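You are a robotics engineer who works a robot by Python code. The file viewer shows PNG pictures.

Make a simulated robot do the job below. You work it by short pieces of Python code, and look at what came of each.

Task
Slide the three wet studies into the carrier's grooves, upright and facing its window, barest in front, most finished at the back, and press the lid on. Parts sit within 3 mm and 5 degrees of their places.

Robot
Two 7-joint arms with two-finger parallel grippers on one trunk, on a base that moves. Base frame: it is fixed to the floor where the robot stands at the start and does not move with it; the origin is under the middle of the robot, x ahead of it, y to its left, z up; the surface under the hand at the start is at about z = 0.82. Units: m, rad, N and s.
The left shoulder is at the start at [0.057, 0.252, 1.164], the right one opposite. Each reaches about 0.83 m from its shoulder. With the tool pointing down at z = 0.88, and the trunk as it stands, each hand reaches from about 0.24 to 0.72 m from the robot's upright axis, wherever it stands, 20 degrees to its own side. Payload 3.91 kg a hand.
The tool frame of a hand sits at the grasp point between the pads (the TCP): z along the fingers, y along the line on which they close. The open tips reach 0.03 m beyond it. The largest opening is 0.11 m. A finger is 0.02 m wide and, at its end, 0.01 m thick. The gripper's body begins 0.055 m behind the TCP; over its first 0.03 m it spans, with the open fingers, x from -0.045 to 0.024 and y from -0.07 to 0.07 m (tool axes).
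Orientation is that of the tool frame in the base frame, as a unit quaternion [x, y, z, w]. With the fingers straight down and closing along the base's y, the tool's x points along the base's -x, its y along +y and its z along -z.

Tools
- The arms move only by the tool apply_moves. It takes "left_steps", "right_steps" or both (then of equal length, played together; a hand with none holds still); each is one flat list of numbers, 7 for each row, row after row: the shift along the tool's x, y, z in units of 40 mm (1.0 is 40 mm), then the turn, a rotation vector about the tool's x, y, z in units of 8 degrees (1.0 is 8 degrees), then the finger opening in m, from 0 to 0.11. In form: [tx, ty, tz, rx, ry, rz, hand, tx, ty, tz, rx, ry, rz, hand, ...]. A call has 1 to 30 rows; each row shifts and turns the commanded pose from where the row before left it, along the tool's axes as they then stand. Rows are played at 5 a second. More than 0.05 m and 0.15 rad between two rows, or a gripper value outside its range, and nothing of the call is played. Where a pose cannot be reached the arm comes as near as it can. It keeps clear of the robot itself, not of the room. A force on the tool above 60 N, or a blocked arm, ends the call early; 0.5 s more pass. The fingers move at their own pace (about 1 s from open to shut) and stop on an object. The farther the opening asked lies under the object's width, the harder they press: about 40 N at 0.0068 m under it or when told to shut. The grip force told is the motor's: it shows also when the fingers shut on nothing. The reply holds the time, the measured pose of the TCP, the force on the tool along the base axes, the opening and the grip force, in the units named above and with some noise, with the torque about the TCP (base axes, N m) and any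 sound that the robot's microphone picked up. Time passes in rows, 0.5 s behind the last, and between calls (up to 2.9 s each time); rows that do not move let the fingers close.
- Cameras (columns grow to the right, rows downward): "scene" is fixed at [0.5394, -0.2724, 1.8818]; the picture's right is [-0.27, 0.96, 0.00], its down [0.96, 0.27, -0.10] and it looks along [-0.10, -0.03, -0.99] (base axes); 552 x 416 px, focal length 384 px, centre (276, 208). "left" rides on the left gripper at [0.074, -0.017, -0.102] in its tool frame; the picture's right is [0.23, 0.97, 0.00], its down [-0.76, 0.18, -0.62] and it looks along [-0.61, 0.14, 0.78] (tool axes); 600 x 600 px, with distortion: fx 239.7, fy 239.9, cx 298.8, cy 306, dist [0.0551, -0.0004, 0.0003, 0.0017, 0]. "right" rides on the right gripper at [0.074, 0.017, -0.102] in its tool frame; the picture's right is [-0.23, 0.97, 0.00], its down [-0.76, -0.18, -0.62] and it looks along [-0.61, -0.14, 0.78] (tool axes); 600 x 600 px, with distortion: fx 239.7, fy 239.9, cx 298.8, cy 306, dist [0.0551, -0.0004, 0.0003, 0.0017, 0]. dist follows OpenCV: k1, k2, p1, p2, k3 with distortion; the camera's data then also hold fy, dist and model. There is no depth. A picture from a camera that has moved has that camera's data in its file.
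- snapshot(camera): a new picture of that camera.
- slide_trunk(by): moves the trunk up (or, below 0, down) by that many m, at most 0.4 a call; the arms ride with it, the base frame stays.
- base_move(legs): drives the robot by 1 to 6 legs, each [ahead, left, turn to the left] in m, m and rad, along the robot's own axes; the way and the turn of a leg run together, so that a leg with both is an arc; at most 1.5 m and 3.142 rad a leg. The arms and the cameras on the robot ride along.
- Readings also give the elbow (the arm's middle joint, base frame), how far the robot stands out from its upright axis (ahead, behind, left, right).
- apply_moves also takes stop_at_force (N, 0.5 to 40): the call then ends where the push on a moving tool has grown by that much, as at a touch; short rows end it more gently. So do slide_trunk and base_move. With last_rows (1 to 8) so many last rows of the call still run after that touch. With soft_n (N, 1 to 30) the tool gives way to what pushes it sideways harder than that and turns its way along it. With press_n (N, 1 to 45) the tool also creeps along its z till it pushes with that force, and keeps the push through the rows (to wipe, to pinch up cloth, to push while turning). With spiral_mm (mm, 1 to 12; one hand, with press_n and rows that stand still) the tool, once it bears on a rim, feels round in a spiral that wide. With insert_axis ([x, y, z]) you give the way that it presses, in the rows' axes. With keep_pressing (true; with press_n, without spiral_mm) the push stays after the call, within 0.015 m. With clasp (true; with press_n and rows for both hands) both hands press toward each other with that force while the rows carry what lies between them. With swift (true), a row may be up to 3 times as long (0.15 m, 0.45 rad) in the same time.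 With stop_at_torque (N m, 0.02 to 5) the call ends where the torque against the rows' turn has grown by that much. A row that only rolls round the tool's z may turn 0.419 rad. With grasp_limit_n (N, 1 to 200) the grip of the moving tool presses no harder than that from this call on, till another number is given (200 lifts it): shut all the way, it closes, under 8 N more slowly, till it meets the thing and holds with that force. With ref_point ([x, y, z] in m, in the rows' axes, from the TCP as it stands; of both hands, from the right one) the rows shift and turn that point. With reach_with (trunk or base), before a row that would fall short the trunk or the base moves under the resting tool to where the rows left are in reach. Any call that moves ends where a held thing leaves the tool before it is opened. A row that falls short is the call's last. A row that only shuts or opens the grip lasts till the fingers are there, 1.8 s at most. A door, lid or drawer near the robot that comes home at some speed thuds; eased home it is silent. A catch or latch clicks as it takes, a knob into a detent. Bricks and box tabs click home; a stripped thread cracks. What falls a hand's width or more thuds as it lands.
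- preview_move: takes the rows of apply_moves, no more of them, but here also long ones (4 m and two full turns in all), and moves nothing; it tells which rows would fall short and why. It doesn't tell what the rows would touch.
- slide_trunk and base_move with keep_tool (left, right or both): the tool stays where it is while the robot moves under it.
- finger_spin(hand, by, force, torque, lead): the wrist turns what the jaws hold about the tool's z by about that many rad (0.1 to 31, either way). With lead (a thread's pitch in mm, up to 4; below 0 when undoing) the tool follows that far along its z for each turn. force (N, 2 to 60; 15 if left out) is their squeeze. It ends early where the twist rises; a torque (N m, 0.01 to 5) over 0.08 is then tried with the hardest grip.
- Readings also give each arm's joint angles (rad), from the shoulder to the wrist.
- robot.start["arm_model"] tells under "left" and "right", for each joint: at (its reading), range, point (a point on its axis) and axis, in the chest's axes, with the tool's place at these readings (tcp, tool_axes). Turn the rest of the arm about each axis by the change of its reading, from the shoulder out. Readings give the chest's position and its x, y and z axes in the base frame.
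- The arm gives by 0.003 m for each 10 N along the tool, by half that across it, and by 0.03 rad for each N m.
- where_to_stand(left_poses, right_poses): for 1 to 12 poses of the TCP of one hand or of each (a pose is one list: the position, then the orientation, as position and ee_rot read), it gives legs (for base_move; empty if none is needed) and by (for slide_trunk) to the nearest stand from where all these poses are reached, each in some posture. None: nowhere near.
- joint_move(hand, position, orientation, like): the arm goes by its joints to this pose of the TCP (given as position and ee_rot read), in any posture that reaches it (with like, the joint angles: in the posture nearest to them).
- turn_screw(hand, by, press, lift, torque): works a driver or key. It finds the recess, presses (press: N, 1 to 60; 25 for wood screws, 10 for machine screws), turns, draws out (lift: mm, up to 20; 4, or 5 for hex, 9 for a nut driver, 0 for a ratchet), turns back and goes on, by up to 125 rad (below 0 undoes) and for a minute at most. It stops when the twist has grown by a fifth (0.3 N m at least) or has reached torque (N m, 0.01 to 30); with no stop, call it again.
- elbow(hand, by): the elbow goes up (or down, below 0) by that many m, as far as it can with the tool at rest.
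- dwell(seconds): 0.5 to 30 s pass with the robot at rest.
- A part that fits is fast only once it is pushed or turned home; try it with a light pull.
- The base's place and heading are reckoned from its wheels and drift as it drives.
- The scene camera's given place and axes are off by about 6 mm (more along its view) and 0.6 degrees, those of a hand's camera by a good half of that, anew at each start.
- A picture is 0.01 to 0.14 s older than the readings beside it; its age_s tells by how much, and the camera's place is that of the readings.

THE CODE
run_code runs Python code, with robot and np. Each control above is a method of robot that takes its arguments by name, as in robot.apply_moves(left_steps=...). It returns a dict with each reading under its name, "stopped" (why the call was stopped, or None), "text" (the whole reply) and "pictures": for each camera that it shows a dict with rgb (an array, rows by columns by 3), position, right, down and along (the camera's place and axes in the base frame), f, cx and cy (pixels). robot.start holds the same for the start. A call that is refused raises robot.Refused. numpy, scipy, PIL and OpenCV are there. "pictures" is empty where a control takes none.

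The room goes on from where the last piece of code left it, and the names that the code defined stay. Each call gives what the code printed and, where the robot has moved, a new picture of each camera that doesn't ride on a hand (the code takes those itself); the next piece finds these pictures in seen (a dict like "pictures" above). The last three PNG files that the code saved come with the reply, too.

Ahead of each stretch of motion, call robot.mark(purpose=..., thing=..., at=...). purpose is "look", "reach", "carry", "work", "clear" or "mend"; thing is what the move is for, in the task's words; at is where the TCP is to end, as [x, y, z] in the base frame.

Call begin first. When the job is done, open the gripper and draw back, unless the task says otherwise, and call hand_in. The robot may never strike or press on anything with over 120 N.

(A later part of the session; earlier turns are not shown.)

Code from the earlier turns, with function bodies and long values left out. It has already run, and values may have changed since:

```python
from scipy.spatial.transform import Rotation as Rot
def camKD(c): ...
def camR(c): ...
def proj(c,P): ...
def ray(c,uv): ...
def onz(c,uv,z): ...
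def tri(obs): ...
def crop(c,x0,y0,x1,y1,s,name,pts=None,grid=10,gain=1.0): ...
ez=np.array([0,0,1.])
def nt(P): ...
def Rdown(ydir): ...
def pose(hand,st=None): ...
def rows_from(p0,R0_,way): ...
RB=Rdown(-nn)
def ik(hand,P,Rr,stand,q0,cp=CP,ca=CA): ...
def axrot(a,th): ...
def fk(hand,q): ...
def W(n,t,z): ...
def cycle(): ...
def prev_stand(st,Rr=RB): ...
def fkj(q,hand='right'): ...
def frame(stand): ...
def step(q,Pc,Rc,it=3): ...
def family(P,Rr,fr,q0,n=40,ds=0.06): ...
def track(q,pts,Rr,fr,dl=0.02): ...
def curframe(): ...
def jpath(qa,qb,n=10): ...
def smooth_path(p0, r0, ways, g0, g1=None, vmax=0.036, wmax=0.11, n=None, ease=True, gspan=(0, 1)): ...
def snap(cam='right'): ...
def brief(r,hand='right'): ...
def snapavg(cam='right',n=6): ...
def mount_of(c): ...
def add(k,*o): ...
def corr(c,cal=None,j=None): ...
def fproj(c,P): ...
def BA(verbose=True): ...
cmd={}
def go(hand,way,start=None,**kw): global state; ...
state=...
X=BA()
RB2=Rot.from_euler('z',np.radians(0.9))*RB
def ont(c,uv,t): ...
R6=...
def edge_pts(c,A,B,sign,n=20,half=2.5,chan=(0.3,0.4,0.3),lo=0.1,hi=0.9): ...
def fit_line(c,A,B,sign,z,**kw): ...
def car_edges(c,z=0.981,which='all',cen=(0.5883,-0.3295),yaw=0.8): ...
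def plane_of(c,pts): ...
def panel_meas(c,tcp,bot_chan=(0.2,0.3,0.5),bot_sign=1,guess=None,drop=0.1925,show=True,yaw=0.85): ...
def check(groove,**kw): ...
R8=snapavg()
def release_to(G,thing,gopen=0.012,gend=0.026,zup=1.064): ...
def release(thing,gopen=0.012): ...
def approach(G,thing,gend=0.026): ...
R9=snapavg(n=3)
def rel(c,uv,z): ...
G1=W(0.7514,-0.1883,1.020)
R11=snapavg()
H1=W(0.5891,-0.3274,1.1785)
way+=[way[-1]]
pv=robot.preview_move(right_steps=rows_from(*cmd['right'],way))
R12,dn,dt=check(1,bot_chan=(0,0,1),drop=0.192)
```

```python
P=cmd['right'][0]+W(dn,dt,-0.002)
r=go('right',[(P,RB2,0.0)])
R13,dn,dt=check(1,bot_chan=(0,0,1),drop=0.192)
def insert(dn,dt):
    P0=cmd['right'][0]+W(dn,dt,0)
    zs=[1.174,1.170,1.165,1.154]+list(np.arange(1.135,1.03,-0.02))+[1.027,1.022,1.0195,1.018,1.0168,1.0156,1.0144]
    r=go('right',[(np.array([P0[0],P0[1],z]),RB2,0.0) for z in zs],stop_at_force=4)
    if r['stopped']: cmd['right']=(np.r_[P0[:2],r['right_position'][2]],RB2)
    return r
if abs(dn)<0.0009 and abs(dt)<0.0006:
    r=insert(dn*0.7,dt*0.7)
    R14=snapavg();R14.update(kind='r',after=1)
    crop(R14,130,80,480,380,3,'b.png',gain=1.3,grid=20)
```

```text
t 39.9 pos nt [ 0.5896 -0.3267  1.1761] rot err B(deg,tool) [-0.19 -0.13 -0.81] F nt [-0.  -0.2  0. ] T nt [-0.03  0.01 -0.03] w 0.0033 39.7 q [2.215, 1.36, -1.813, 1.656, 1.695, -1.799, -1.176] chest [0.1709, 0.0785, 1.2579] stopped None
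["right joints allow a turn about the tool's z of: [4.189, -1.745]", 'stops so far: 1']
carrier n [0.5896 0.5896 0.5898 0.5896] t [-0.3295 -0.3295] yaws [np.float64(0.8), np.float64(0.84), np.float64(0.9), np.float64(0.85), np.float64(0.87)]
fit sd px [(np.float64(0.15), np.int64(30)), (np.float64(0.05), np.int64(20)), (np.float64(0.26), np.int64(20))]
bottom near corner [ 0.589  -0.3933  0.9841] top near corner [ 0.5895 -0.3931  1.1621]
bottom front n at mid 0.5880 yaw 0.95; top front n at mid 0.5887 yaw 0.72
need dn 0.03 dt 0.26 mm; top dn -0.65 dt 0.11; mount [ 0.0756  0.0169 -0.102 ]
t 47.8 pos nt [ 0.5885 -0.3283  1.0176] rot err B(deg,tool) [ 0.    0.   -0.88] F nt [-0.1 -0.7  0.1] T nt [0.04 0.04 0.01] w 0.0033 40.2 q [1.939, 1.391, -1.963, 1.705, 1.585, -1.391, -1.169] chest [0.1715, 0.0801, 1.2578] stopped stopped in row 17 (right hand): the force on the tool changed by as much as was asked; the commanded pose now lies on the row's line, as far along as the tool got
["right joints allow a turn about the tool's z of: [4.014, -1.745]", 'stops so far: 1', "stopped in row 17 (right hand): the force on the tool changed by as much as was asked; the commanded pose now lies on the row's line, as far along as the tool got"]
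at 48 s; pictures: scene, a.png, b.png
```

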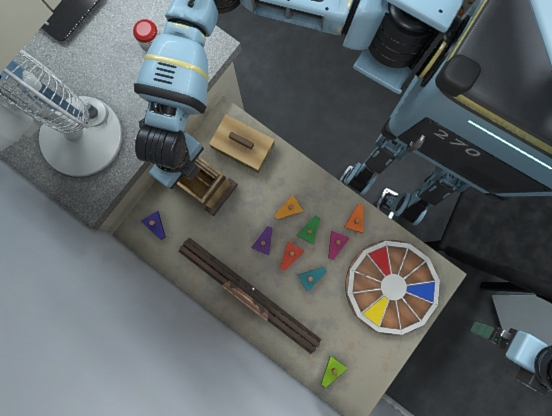

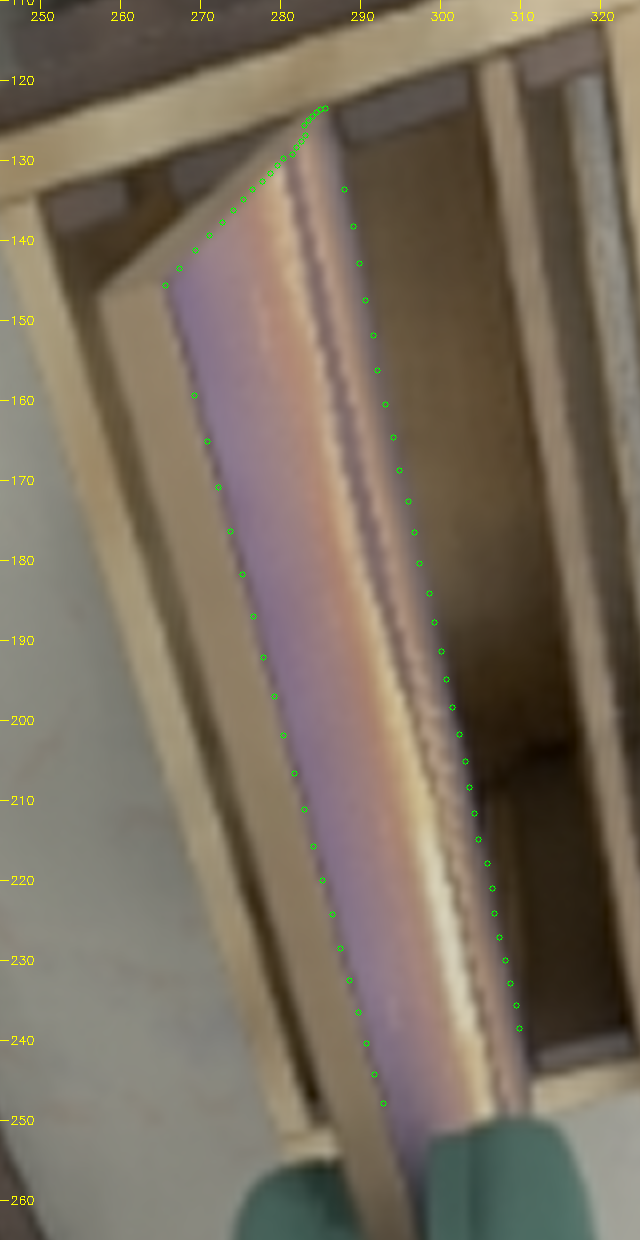

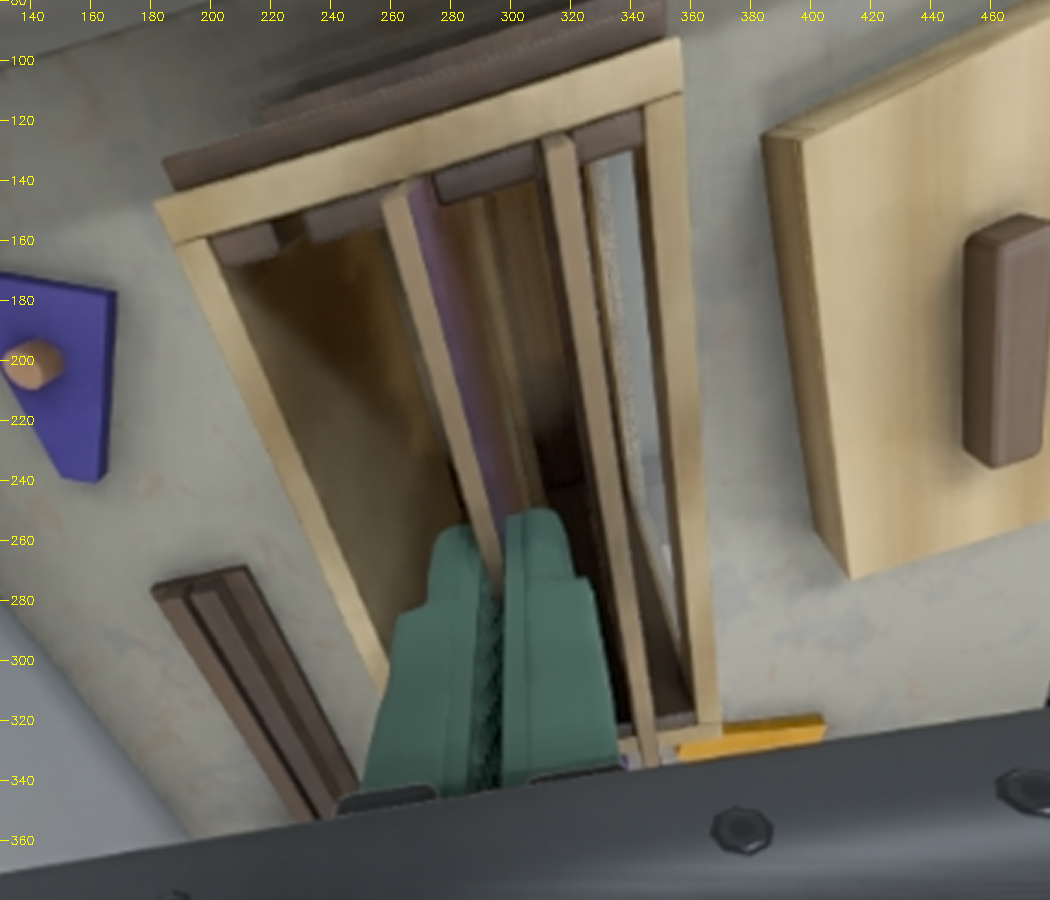

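```python
release('study with hills',gopen=0.010)
R15=snapavg(n=3);R15.update(kind='r',after=1)
G2=W(0.7505,-0.038,1.020)
approach(G2,'most finished study')
R16=snapavg();R16.update(kind='r',after=1)
crop(R15,130,80,480,380,3,'a.png',gain=1.3,grid=20)
crop(R16,220,100,370,350,5,'b.png',gain=1.3)
```

```text
t 49.1 pos nt [ 0.59   -0.3274  1.0494] rot err B(deg,tool) [ 0.    0.   -0.88] F nt [-0.2  0.   0.3] T nt [-0.03 -0.01 -0.05] w 0.01 0.0 q [1.981, 1.403, -1.913, 1.717, 1.6, -1.48, -1.171] chest [0.1715, 0.0801, 1.2578] stopped None
["right joints allow a turn about the tool's z of: [4.014, -1.745]", 'stops so far: 1']
every row is in reach
t 52.0 pos nt [ 0.7494 -0.0384  1.0523] rot err B(deg,tool) [-0.16  0.03 -0.81] F nt [-0.7 -0.3 -1.3] T nt [-0.01  0.04 -0.03] w 0.0261 0.0 q [1.833, 0.496, -1.838, 1.105, 1.756, -1.426, -0.892] chest [0.1718, 0.08, 1.2577] stopped None
["right joints allow a turn about the tool's z of: [4.014, -2.094]", 'stops so far: 1']
at 52 s; pictures: scene, a.png, b.png
```

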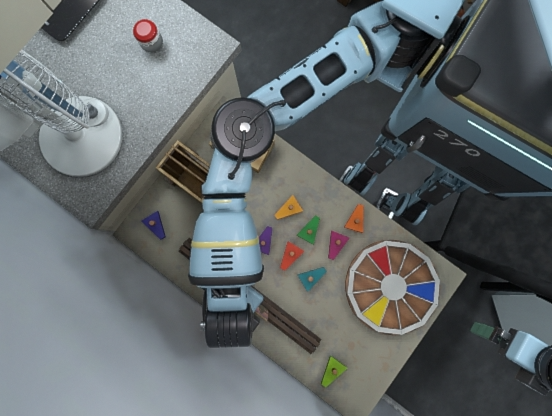

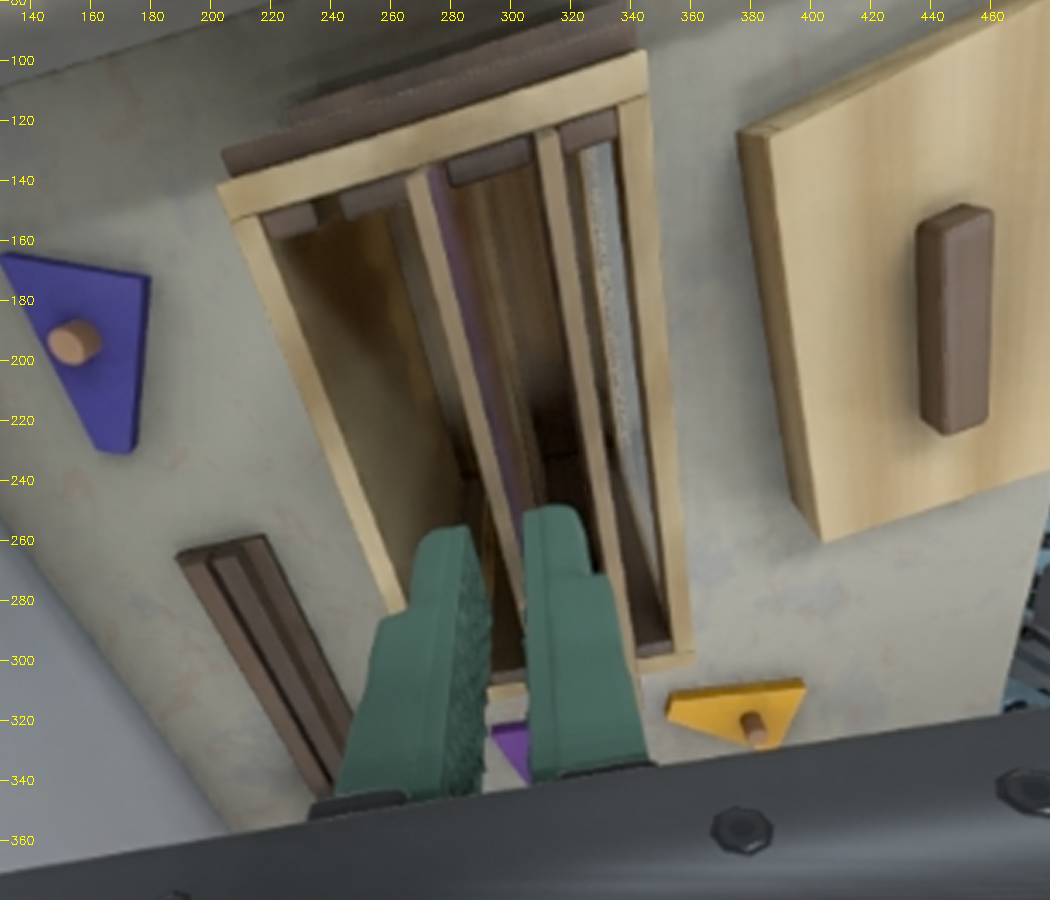

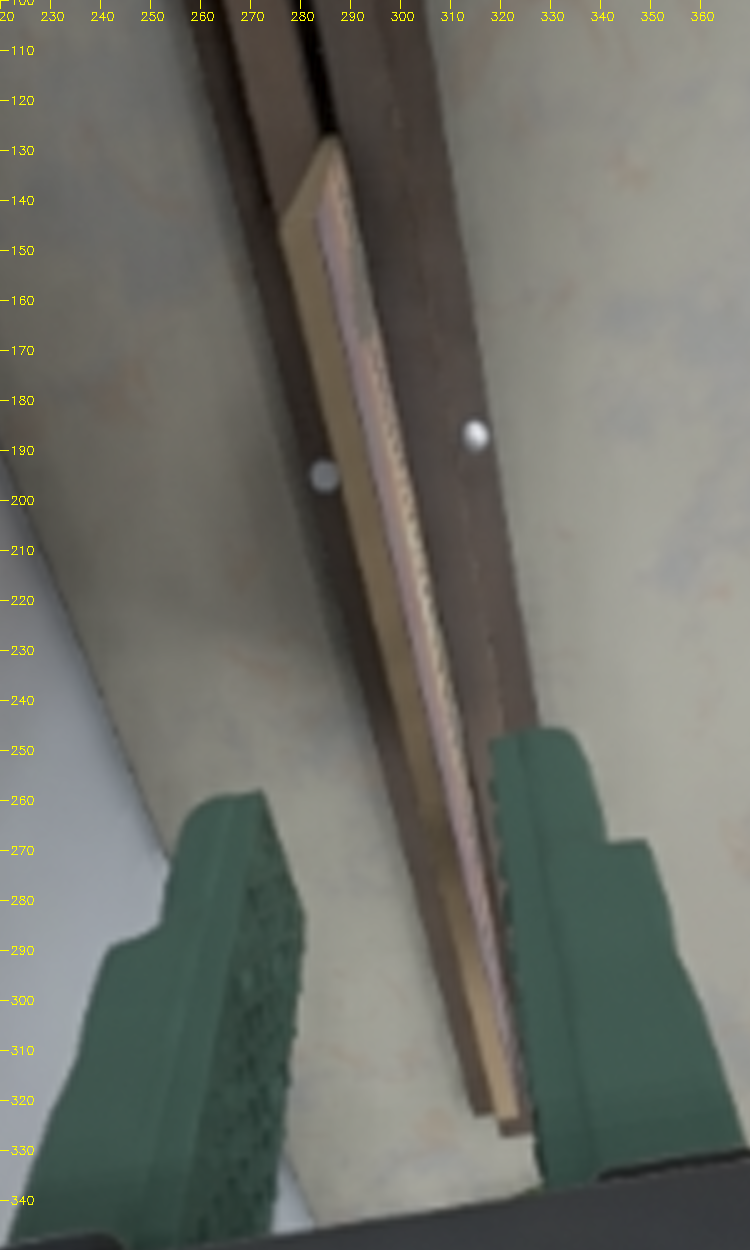

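```python
a=np.array([rel(R16,uv,1.006)[0] for uv in [(276.2,143.6),(283,141.8),(319.2,324),(323.6,323.2)]]);print(a,a.mean(0))
s=np.array([rel(R16,uv,0.846)[0] for uv in [(282.6,121),(286.8,120)]]);print(s,rel(R16,(282,121),0.846)[1])
sn=s[:,0].mean()+s[:,1].mean()*0.0148
G2=W(0.7505+sn-0.0003,-0.038+a[:,1].mean()+0.0005,1.020);print(nt(G2))
assert abs(sn)<0.003 and abs(a[:,1].mean())<0.004
robot.mark(purpose='reach',thing='most finished study',at=list(map(float,G2)))
way=smooth_path(*cmd['right'],dict(p=[G2]),0.026,0.022,n=3)+[(G2,RB2,0.0)]
r=go('right',way)
R17=snapavg();R17.update(kind='r',after=1)
crop(R17,220,90,350,290,6,'a.png',gain=1.4)
```

```text
[[-0.001  -0.063  -0.0481]
 [-0.0046 -0.063  -0.0481]
 [-0.0022  0.0666 -0.0481]
 [-0.006   0.0665 -0.0481]] [-0.0035  0.0017 -0.0481]
[[ 0.0034 -0.0686 -0.2081]
 [-0.0009 -0.0684 -0.2081]] [ 0.7489 -0.0395  1.0541]
[ 0.7504 -0.0358  1.02  ]
t 53.5 pos nt [ 0.7512 -0.0355  1.0187] rot err B(deg,tool) [-0.16  0.03 -0.81] F nt [-0.2 -0.1 -1.5] T nt [ 0.02 -0.01  0.01] w 0.0029 40.0 q [1.775, 0.483, -1.838, 1.093, 1.726, -1.381, -0.888] chest [0.1717, 0.08, 1.2577] stopped None
["right joints allow a turn about the tool's z of: [4.014, -2.094]", 'stops so far: 1']
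at 54 s; pictures: scene, a.png
```

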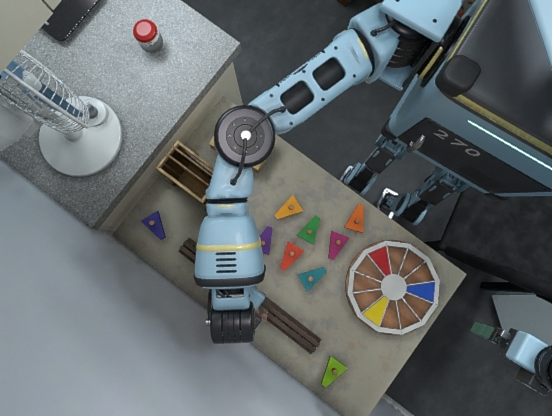

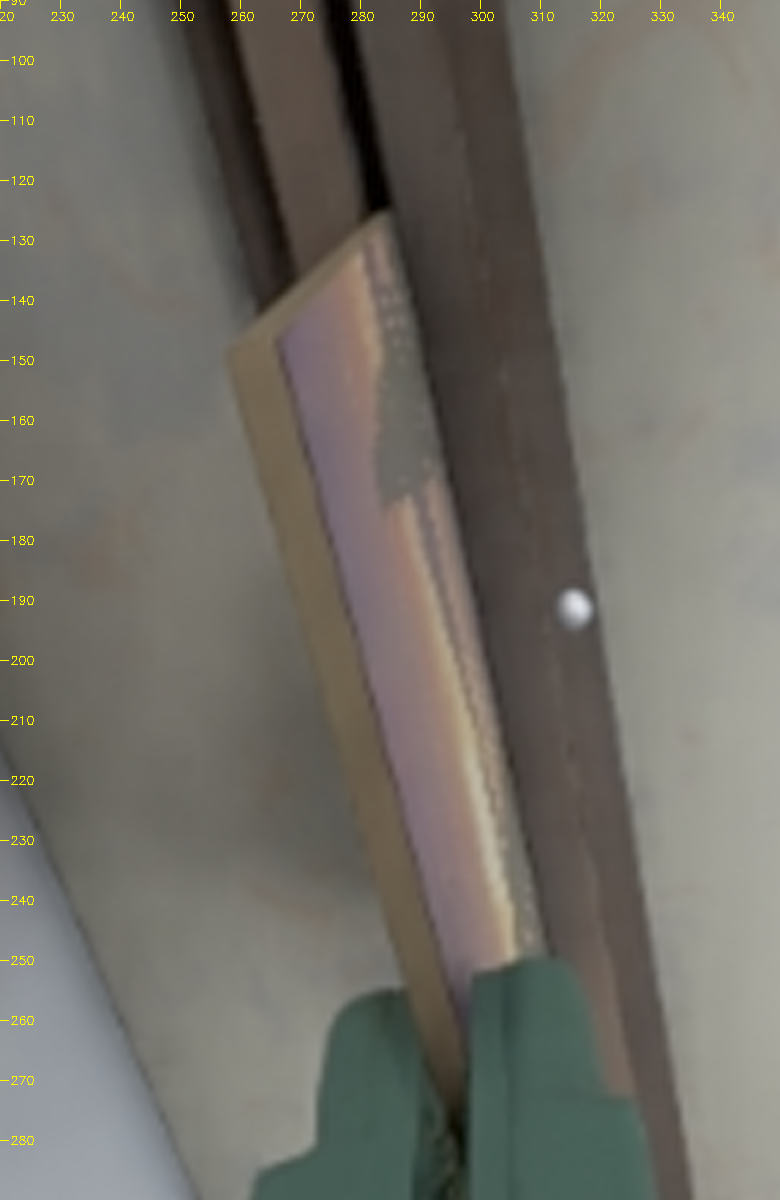

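```python
H2=W(0.6116,-0.3275,1.178)
robot.mark(purpose='carry',thing='most finished study',at=list(map(float,W(0.6116,-0.3275,1.018))))
way=smooth_path(*cmd['right'],dict(p=[G2+ez*0.075,W(0.705,-0.135,1.18),W(0.635,-0.28,1.192),H2],rad=[0.035,0.06,0.03]),0.0,vmax=0.032)
way+=[way[-1]]
for P,Q,g_ in way: print(nt(P))
pv=robot.preview_move(right_steps=rows_from(*cmd['right'],way));print(pv['text'])
if pv['text'].startswith('every'):
    r=go('right',way)
    R18,dn,dt=check(2,bot_chan=(0,0,1),drop=0.1915,guess=((266,146.3),(286,124.3)))
    crop(R18,250,105,315,160,16,'b.png',gain=1.6,grid=5)
    crop(R18,270,205,335,260,16,'c.png',gain=1.8,grid=5)
```

```text
[ 0.7504 -0.0358  1.032 ]
[ 0.7504 -0.0358  1.0559]
[ 0.7486 -0.0397  1.0854]
[ 0.7419 -0.0544  1.1103]
[ 0.7322 -0.0756  1.1291]
[ 0.7223 -0.0972  1.1474]
[ 0.7116 -0.1203  1.1631]
[ 0.6999 -0.1452  1.1748]
[ 0.6874 -0.1714  1.1821]
[ 0.6745 -0.1982  1.1852]
[ 0.6615 -0.2251  1.1875]
[ 0.6485 -0.252   1.1897]
[ 0.6354 -0.279   1.1897]
[ 0.6225 -0.3054  1.1845]
[ 0.6148 -0.321   1.1799]
[ 0.6116 -0.3275  1.178 ]
[ 0.6116 -0.3275  1.178 ]
every row is in reach
t 57.1 pos nt [ 0.6114 -0.3272  1.1784] rot err B(deg,tool) [ 0.    0.   -0.88] F nt [ 0.3 -1.1 -0.7] T nt [-0.01 -0.    0.02] w 0.0029 39.8 q [2.161, 1.293, -1.794, 1.562, 1.689, -1.778, -1.208] chest [0.1702, 0.0788, 1.2588] stopped None
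["right joints allow a turn about the tool's z of: [4.189, -1.745]", 'stops so far: 1']
carrier n [0.5891 0.589  0.5874 0.5871] t [-0.3303 -0.3303] yaws [np.float64(0.86), np.float64(1.06), np.float64(1.13), np.float64(0.87), np.float64(0.98)]
fit sd px [(np.float64(0.41), np.int64(30)), (np.float64(0.05), np.int64(20)), (np.float64(0.39), np.int64(20))]
bottom near corner [ 0.6104 -0.393   0.9869] top near corner [ 0.6102 -0.3924  1.1649]
bottom front n at mid 0.6097 yaw 0.65; top front n at mid 0.6093 yaw 0.81
need dn -1.43 dt -0.49 mm; top dn -1.04 dt -1.08; mount [ 0.0747  0.0177 -0.1013]
at 57 s; pictures: scene, a.png, b.png, c.png
```

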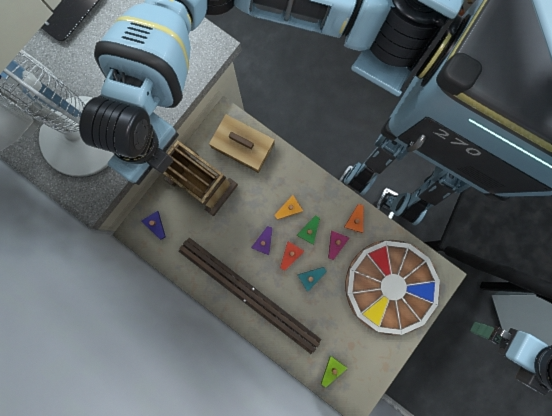

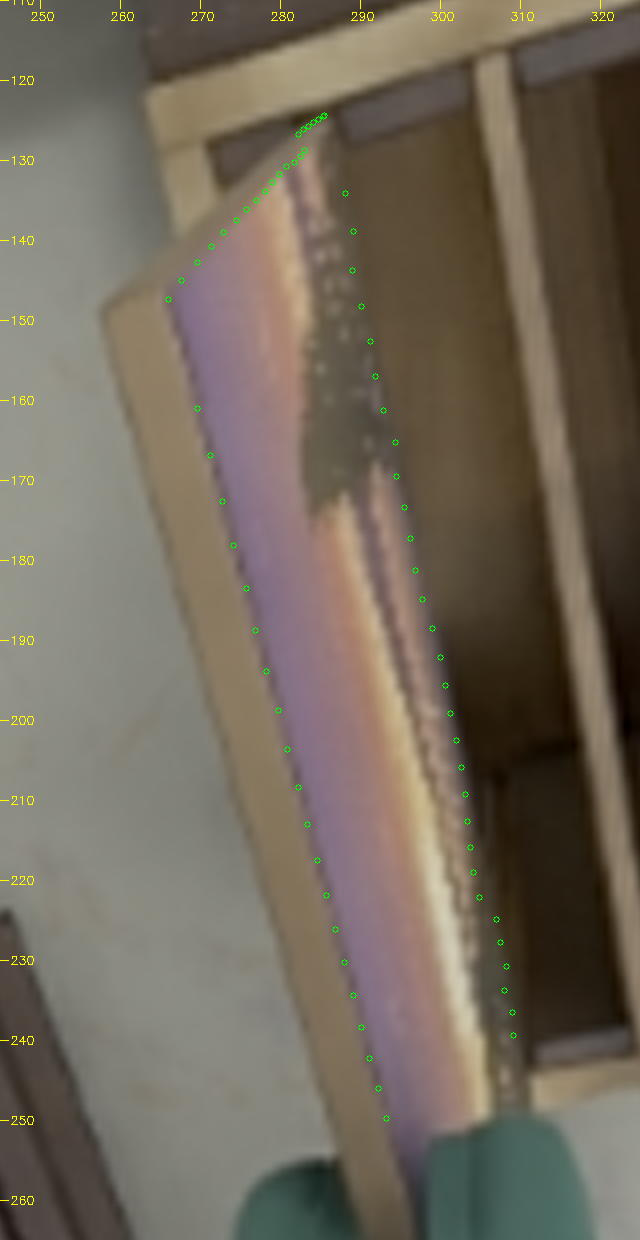

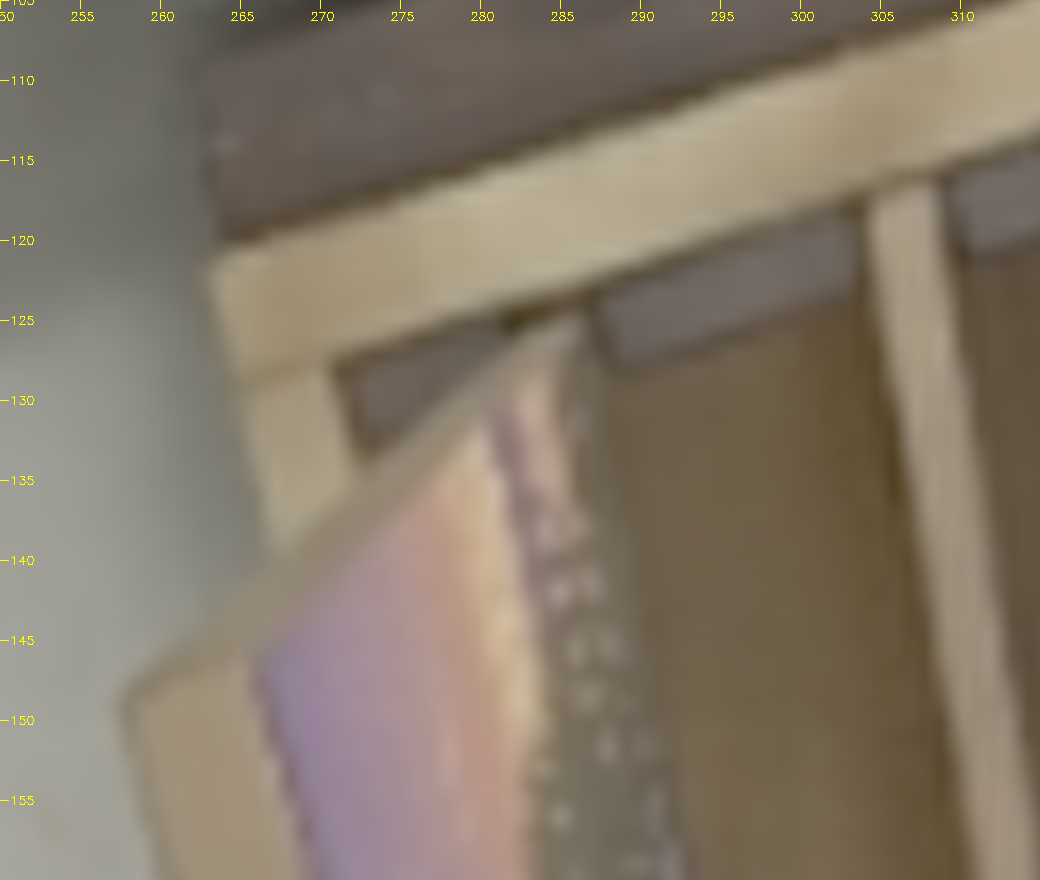

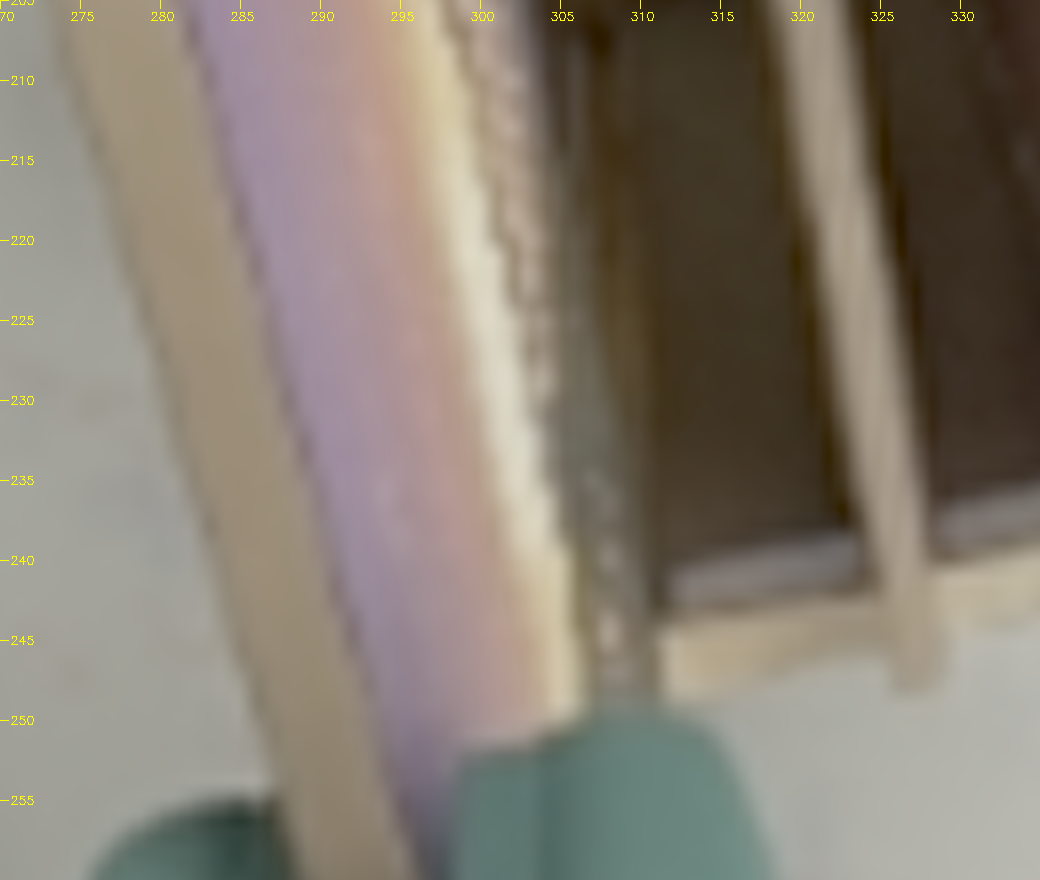

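```python
r=insert(0.0002,-0.0005)
R19=snapavg();R19.update(kind='r',after=1)
crop(R19,130,80,480,380,3,'b.png',gain=1.3,grid=20)
```

```text
t 65.0 pos nt [ 0.6113 -0.3268  1.0173] rot err B(deg,tool) [-0.16  0.03 -0.88] F nt [-0.3 -1.4  0.5] T nt [-0.04 -0.01  0.02] w 0.0029 40.4 q [1.916, 1.326, -1.946, 1.62, 1.607, -1.382, -1.194] chest [0.1723, 0.0788, 1.2575] stopped stopped in row 17 (right hand): the force on the tool changed by as much as was asked; the commanded pose now lies on the row's line, as far along as the tool got
["right joints allow a turn about the tool's z of: [4.189, -1.745]", 'stops so far: 1', "stopped in row 17 (right hand): the force on the tool changed by as much as was asked; the commanded pose now lies on the row's line, as far along as the tool got"]
at 65 s; pictures: scene, b.png
```

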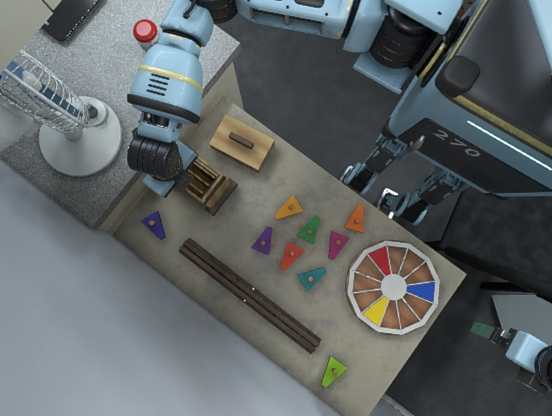

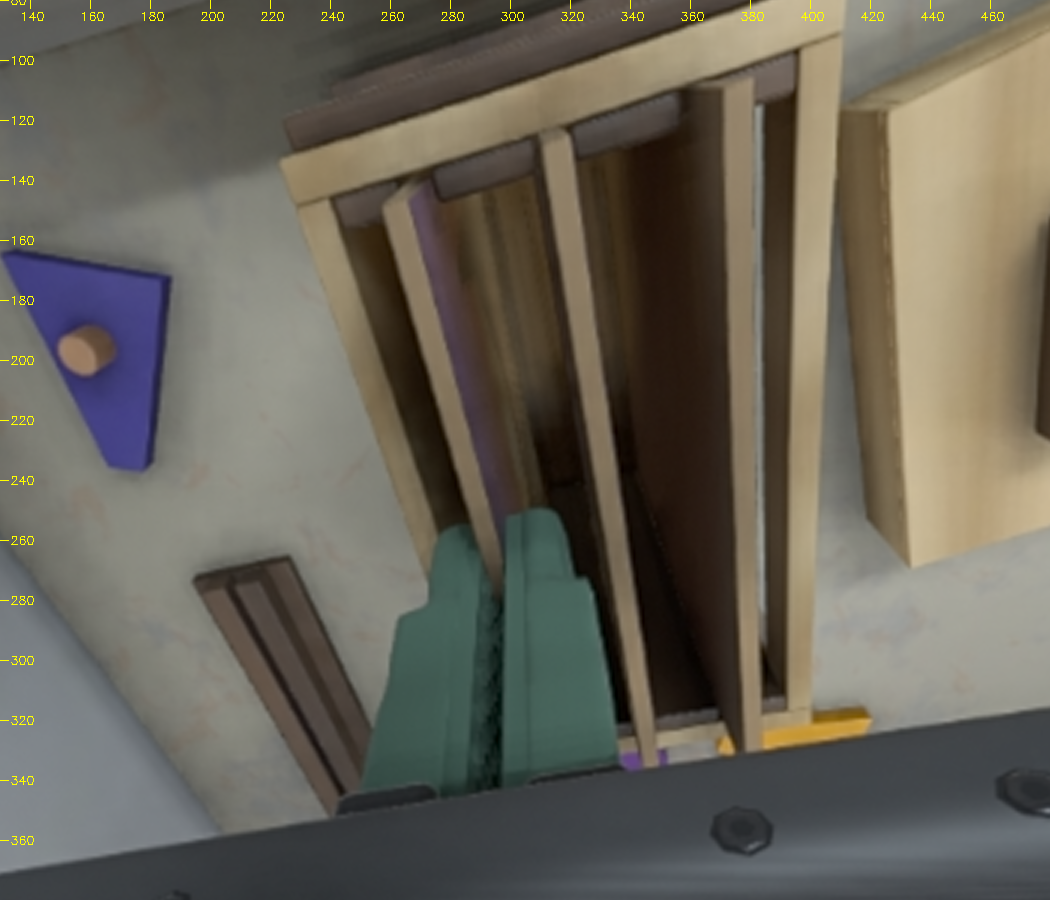

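```python
crop(R9,340,60,500,280,5,'a.png',gain=1.2)
crop(R8,340,60,520,290,5,'b.png',gain=1.2)
crop(R6,320,80,440,240,7,'c.png',gain=1.2)
LCEN=np.mean([X[k] for k in ('l0','l1','l2','l3')],0);RL=Rot.from_euler('z',np.radians(9.8))*RB
P,Q=cmd['right']
way=[(np.r_[P[:2],1.05],Q,0.01),(W(0.5,-0.315,1.055),RL,0.04),(np.r_[LCEN[:2],0.98],RL,0.04),(np.r_[LCEN[:2],0.899],RL,0.04),(np.r_[LCEN[:2],1.0],RL,0.0),(W(0.47,-0.31,1.095),RB2,0),(W(0.589,-0.329,1.095),RB2,0),(W(0.589,-0.329,1.04),RB2,0)]
print(nt(LCEN),robot.preview_move(right_steps=rows_from(P,Q,way))['text'])
qs,m,j=track(np.array(state['right_joint angles']),[P]+[w[0] for w in way],RL,curframe());print(m,j,np.round(qs[::4],2))
```

```text
[ 0.4368 -0.3053  0.8663] every row is in reach
0.2536010428468427 4 [[ 1.92  1.33 -1.95  1.62  1.61 -1.38 -1.19]
 [ 2.    1.44 -1.91  1.79  1.59 -1.5  -1.3 ]
 [ 2.03  1.65 -1.89  2.07  1.54 -1.57 -1.21]
 [ 1.94  1.78 -2.    2.22  1.41 -1.43 -1.17]
 [ 1.86  1.74 -2.15  2.19  1.28 -1.22 -1.13]
 [ 1.86  1.75 -2.15  2.19  1.28 -1.23 -1.13]
 [ 1.95  1.82 -1.98  2.26  1.4  -1.46 -1.17]
 [ 2.04  1.77 -1.84  2.21  1.54 -1.63 -1.18]
 [ 2.07  1.64 -1.8   2.05  1.6  -1.68 -1.21]
 [ 2.04  1.45 -1.83  1.79  1.62 -1.62 -1.3 ]
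 [ 1.94  1.41 -1.89  1.72  1.59 -1.46 -1.33]]
at 65 s; pictures: scene, a.png, b.png, c.png
```

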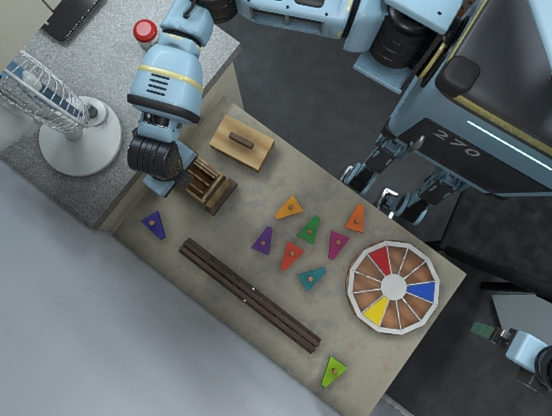

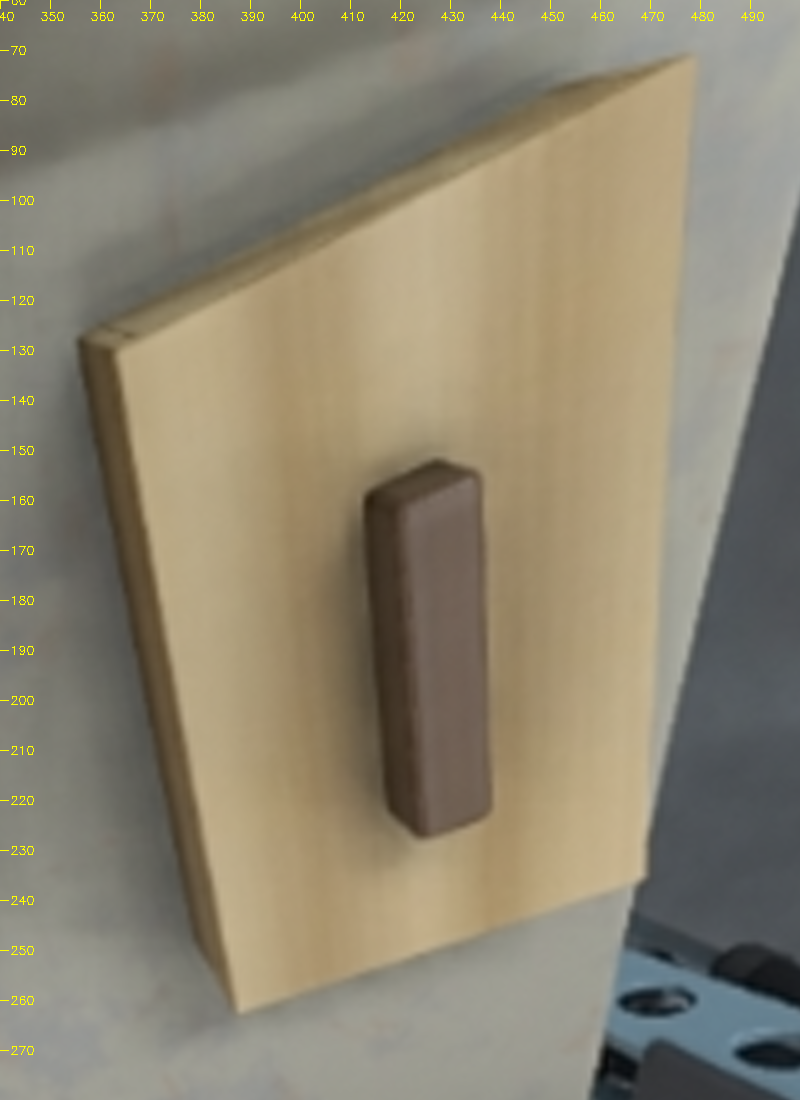

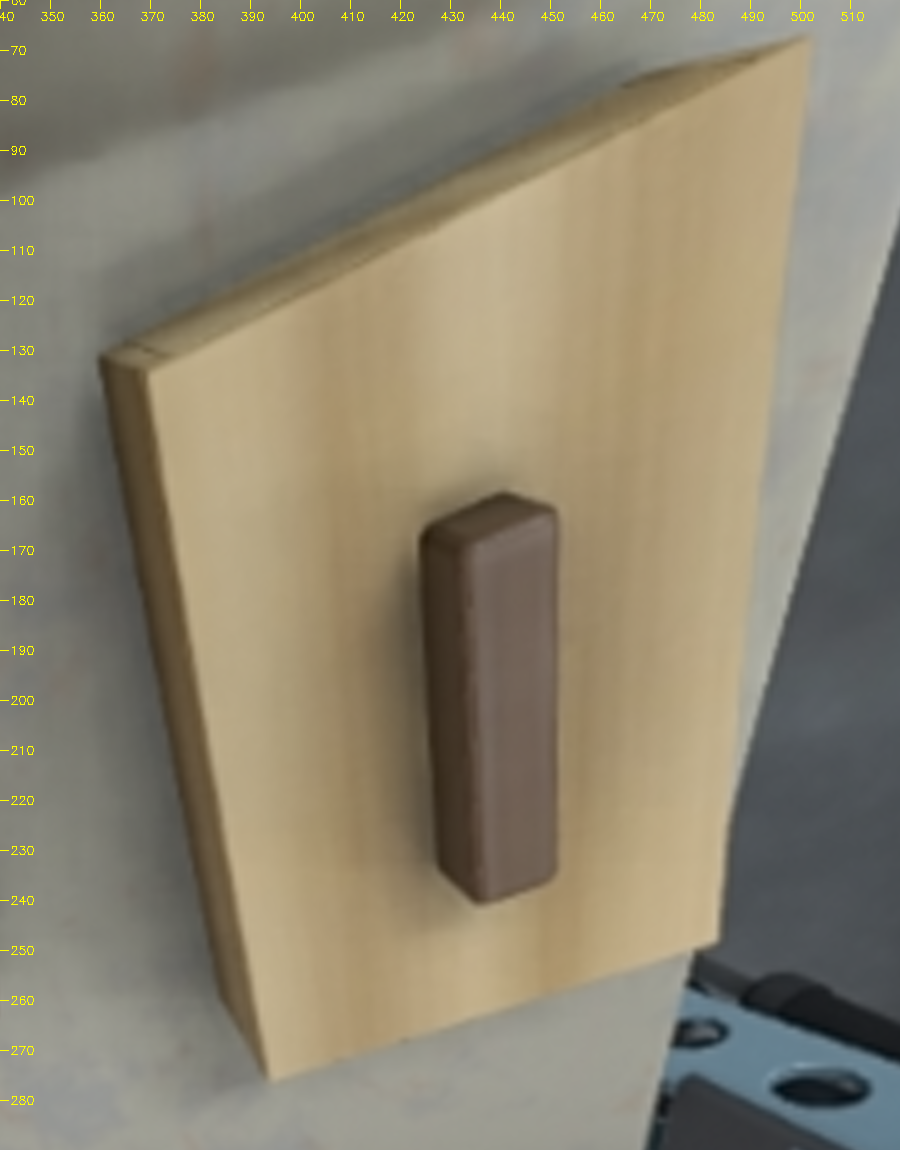

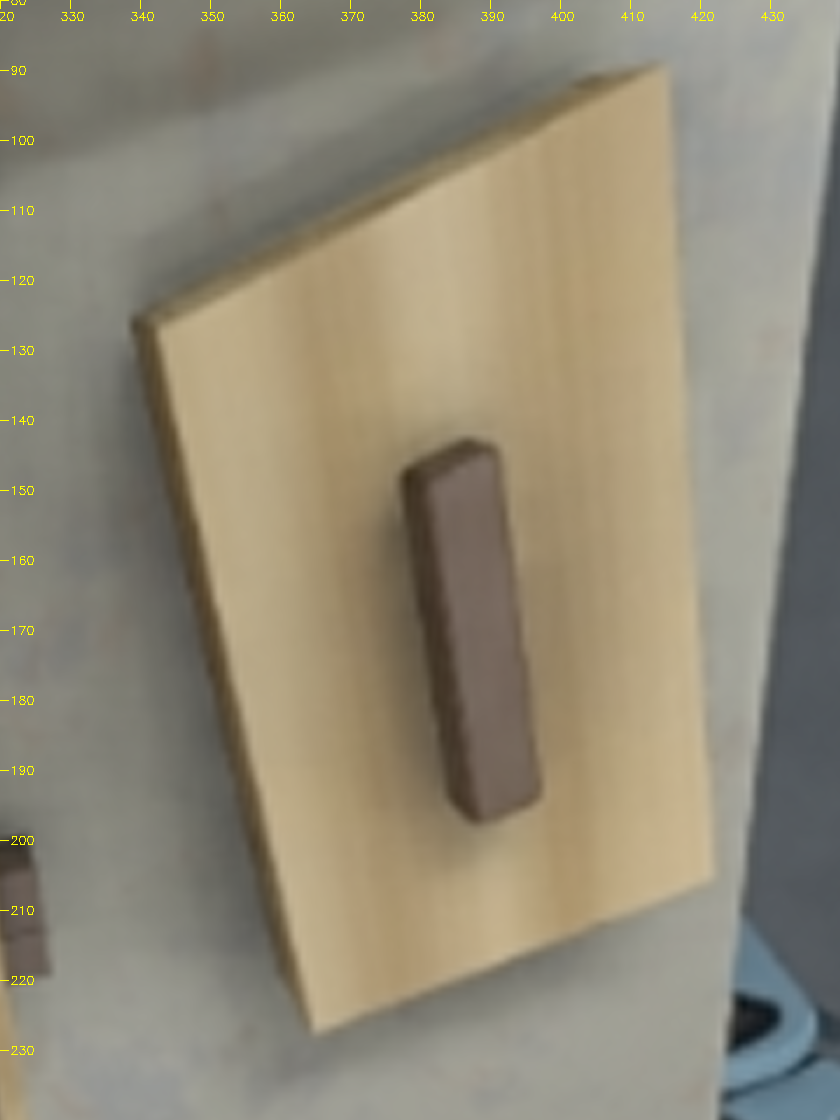

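```python
c=corr(R8)
for uv in [(502,67),(483.8,248.4),(394.2,276.4),(369.4,134.4)]: print('lid top',nt(onz(c,uv,0.866)))
# vertical extents: foot and top of the same upright edge
def height(c,uvb,uvt,zb=None,zt=None):
    if zb is not None: B=onz(c,uvb,zb);o,d=ray(c,uvt)
    else: B=onz(c,uvt,zt);o,d=ray(c,uvb)
    s=(B[:2]-o[:2])@d[:2]/(d[:2]@d[:2]);return nt(B),o[2]+s*d[2]
print('handle',height(c,(427.5,233.5),(435.5,241),zb=0.866),height(c,(441,158),(451.5,161.5),zb=0.866))
print('skirt',height(c,(360,131.4),(369.4,134.4),zt=0.866),height(c,(383.8,259),(394.2,276.4),zt=0.866))
release('most finished study',gopen=0.010)
R20=snapavg(n=5);R20.update(kind='r',after=1)
P,Q=cmd['right'];GL=np.r_[LCEN[:2],0.899]
robot.mark(purpose='reach',thing='lid',at=list(map(float,GL)))
way=smooth_path(P,Q,dict(p=[W(0.56,-0.322,1.065),np.r_[LCEN[:2],1.06],np.r_[LCEN[:2],0.935]],r=RL,rad=[0.03,0.06],rspan=(0.2,0.9)),0.010,0.045,vmax=0.034,gspan=(0.2,0.7))
for P_,Q_,g_ in way: print(nt(P_),round(g_,3))
pv=robot.preview_move(right_steps=rows_from(P,Q,way))['text'];print(pv);assert pv.startswith('every')
r=go('right',way)
R21=snapavg();R21.update(kind='r',after=1)
crop(R20,130,60,480,380,3,'a.png',gain=1.3,grid=20)
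crop(R21,100,60,480,380,3.5,'b.png',gain=1.2,grid=20)
```

```text
lid top [ 0.4032 -0.3875  0.866 ]
lid top [ 0.3771 -0.2388  0.866 ]
lid top [ 0.4701 -0.2231  0.866 ]
lid top [ 0.4957 -0.3718  0.866 ]
handle (array([ 0.4376, -0.2706,  0.866 ]), np.float64(0.8855857629714371)) (array([ 0.4349, -0.3399,  0.866 ]), np.float64(0.8852425846501856))
skirt (array([ 0.4957, -0.3718,  0.866 ]), np.float64(0.8243753524246868)) (array([ 0.4701, -0.2231,  0.866 ]), np.float64(0.820292086686939))
t 66.3 pos nt [ 0.6113 -0.3268  1.0499] rot err B(deg,tool) [-0.16  0.03 -0.88] F nt [-0.1 -0.3 -0.2] T nt [ 0.01 -0.04 -0.02] w 0.0101 0.1 q [1.962, 1.337, -1.901, 1.63, 1.618, -1.471, -1.194] chest [0.1722, 0.0788, 1.2575] stopped None
["right joints allow a turn about the tool's z of: [4.189, -1.745]", 'stops so far: 1']
[ 0.5999 -0.3266  1.0534] 0.01
[ 0.5761 -0.3238  1.06  ] 0.01
[ 0.5455 -0.32    1.0638] 0.013
[ 0.5147 -0.3159  1.0632] 0.021
[ 0.4839 -0.3117  1.0611] 0.028
[ 0.4558 -0.3079  1.0493] 0.036
[ 0.4398 -0.3057  1.0234] 0.044
[ 0.4368 -0.3053  0.9926] 0.045
[ 0.4368 -0.3053  0.9614] 0.045
[ 0.4368 -0.3053  0.9428] 0.045
[ 0.4368 -0.3053  0.935 ] 0.045
every row is in reach
t 69.1 pos nt [ 0.4375 -0.3031  0.9329] rot err B(deg,tool) [-0.29  0.22 -9.73] F nt [ 0.6 -1.  -0.8] T nt [ 0.02 -0.02 -0.03] w 0.045 0.1 q [1.806, 1.749, -2.073, 2.204, 1.29, -1.234, -1.126] chest [0.1754, 0.0781, 1.255] stopped None
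["right joints allow a turn about the tool's z of: [4.189, -1.745]", 'stops so far: 1']
at 69 s; pictures: scene, a.png, b.png
```

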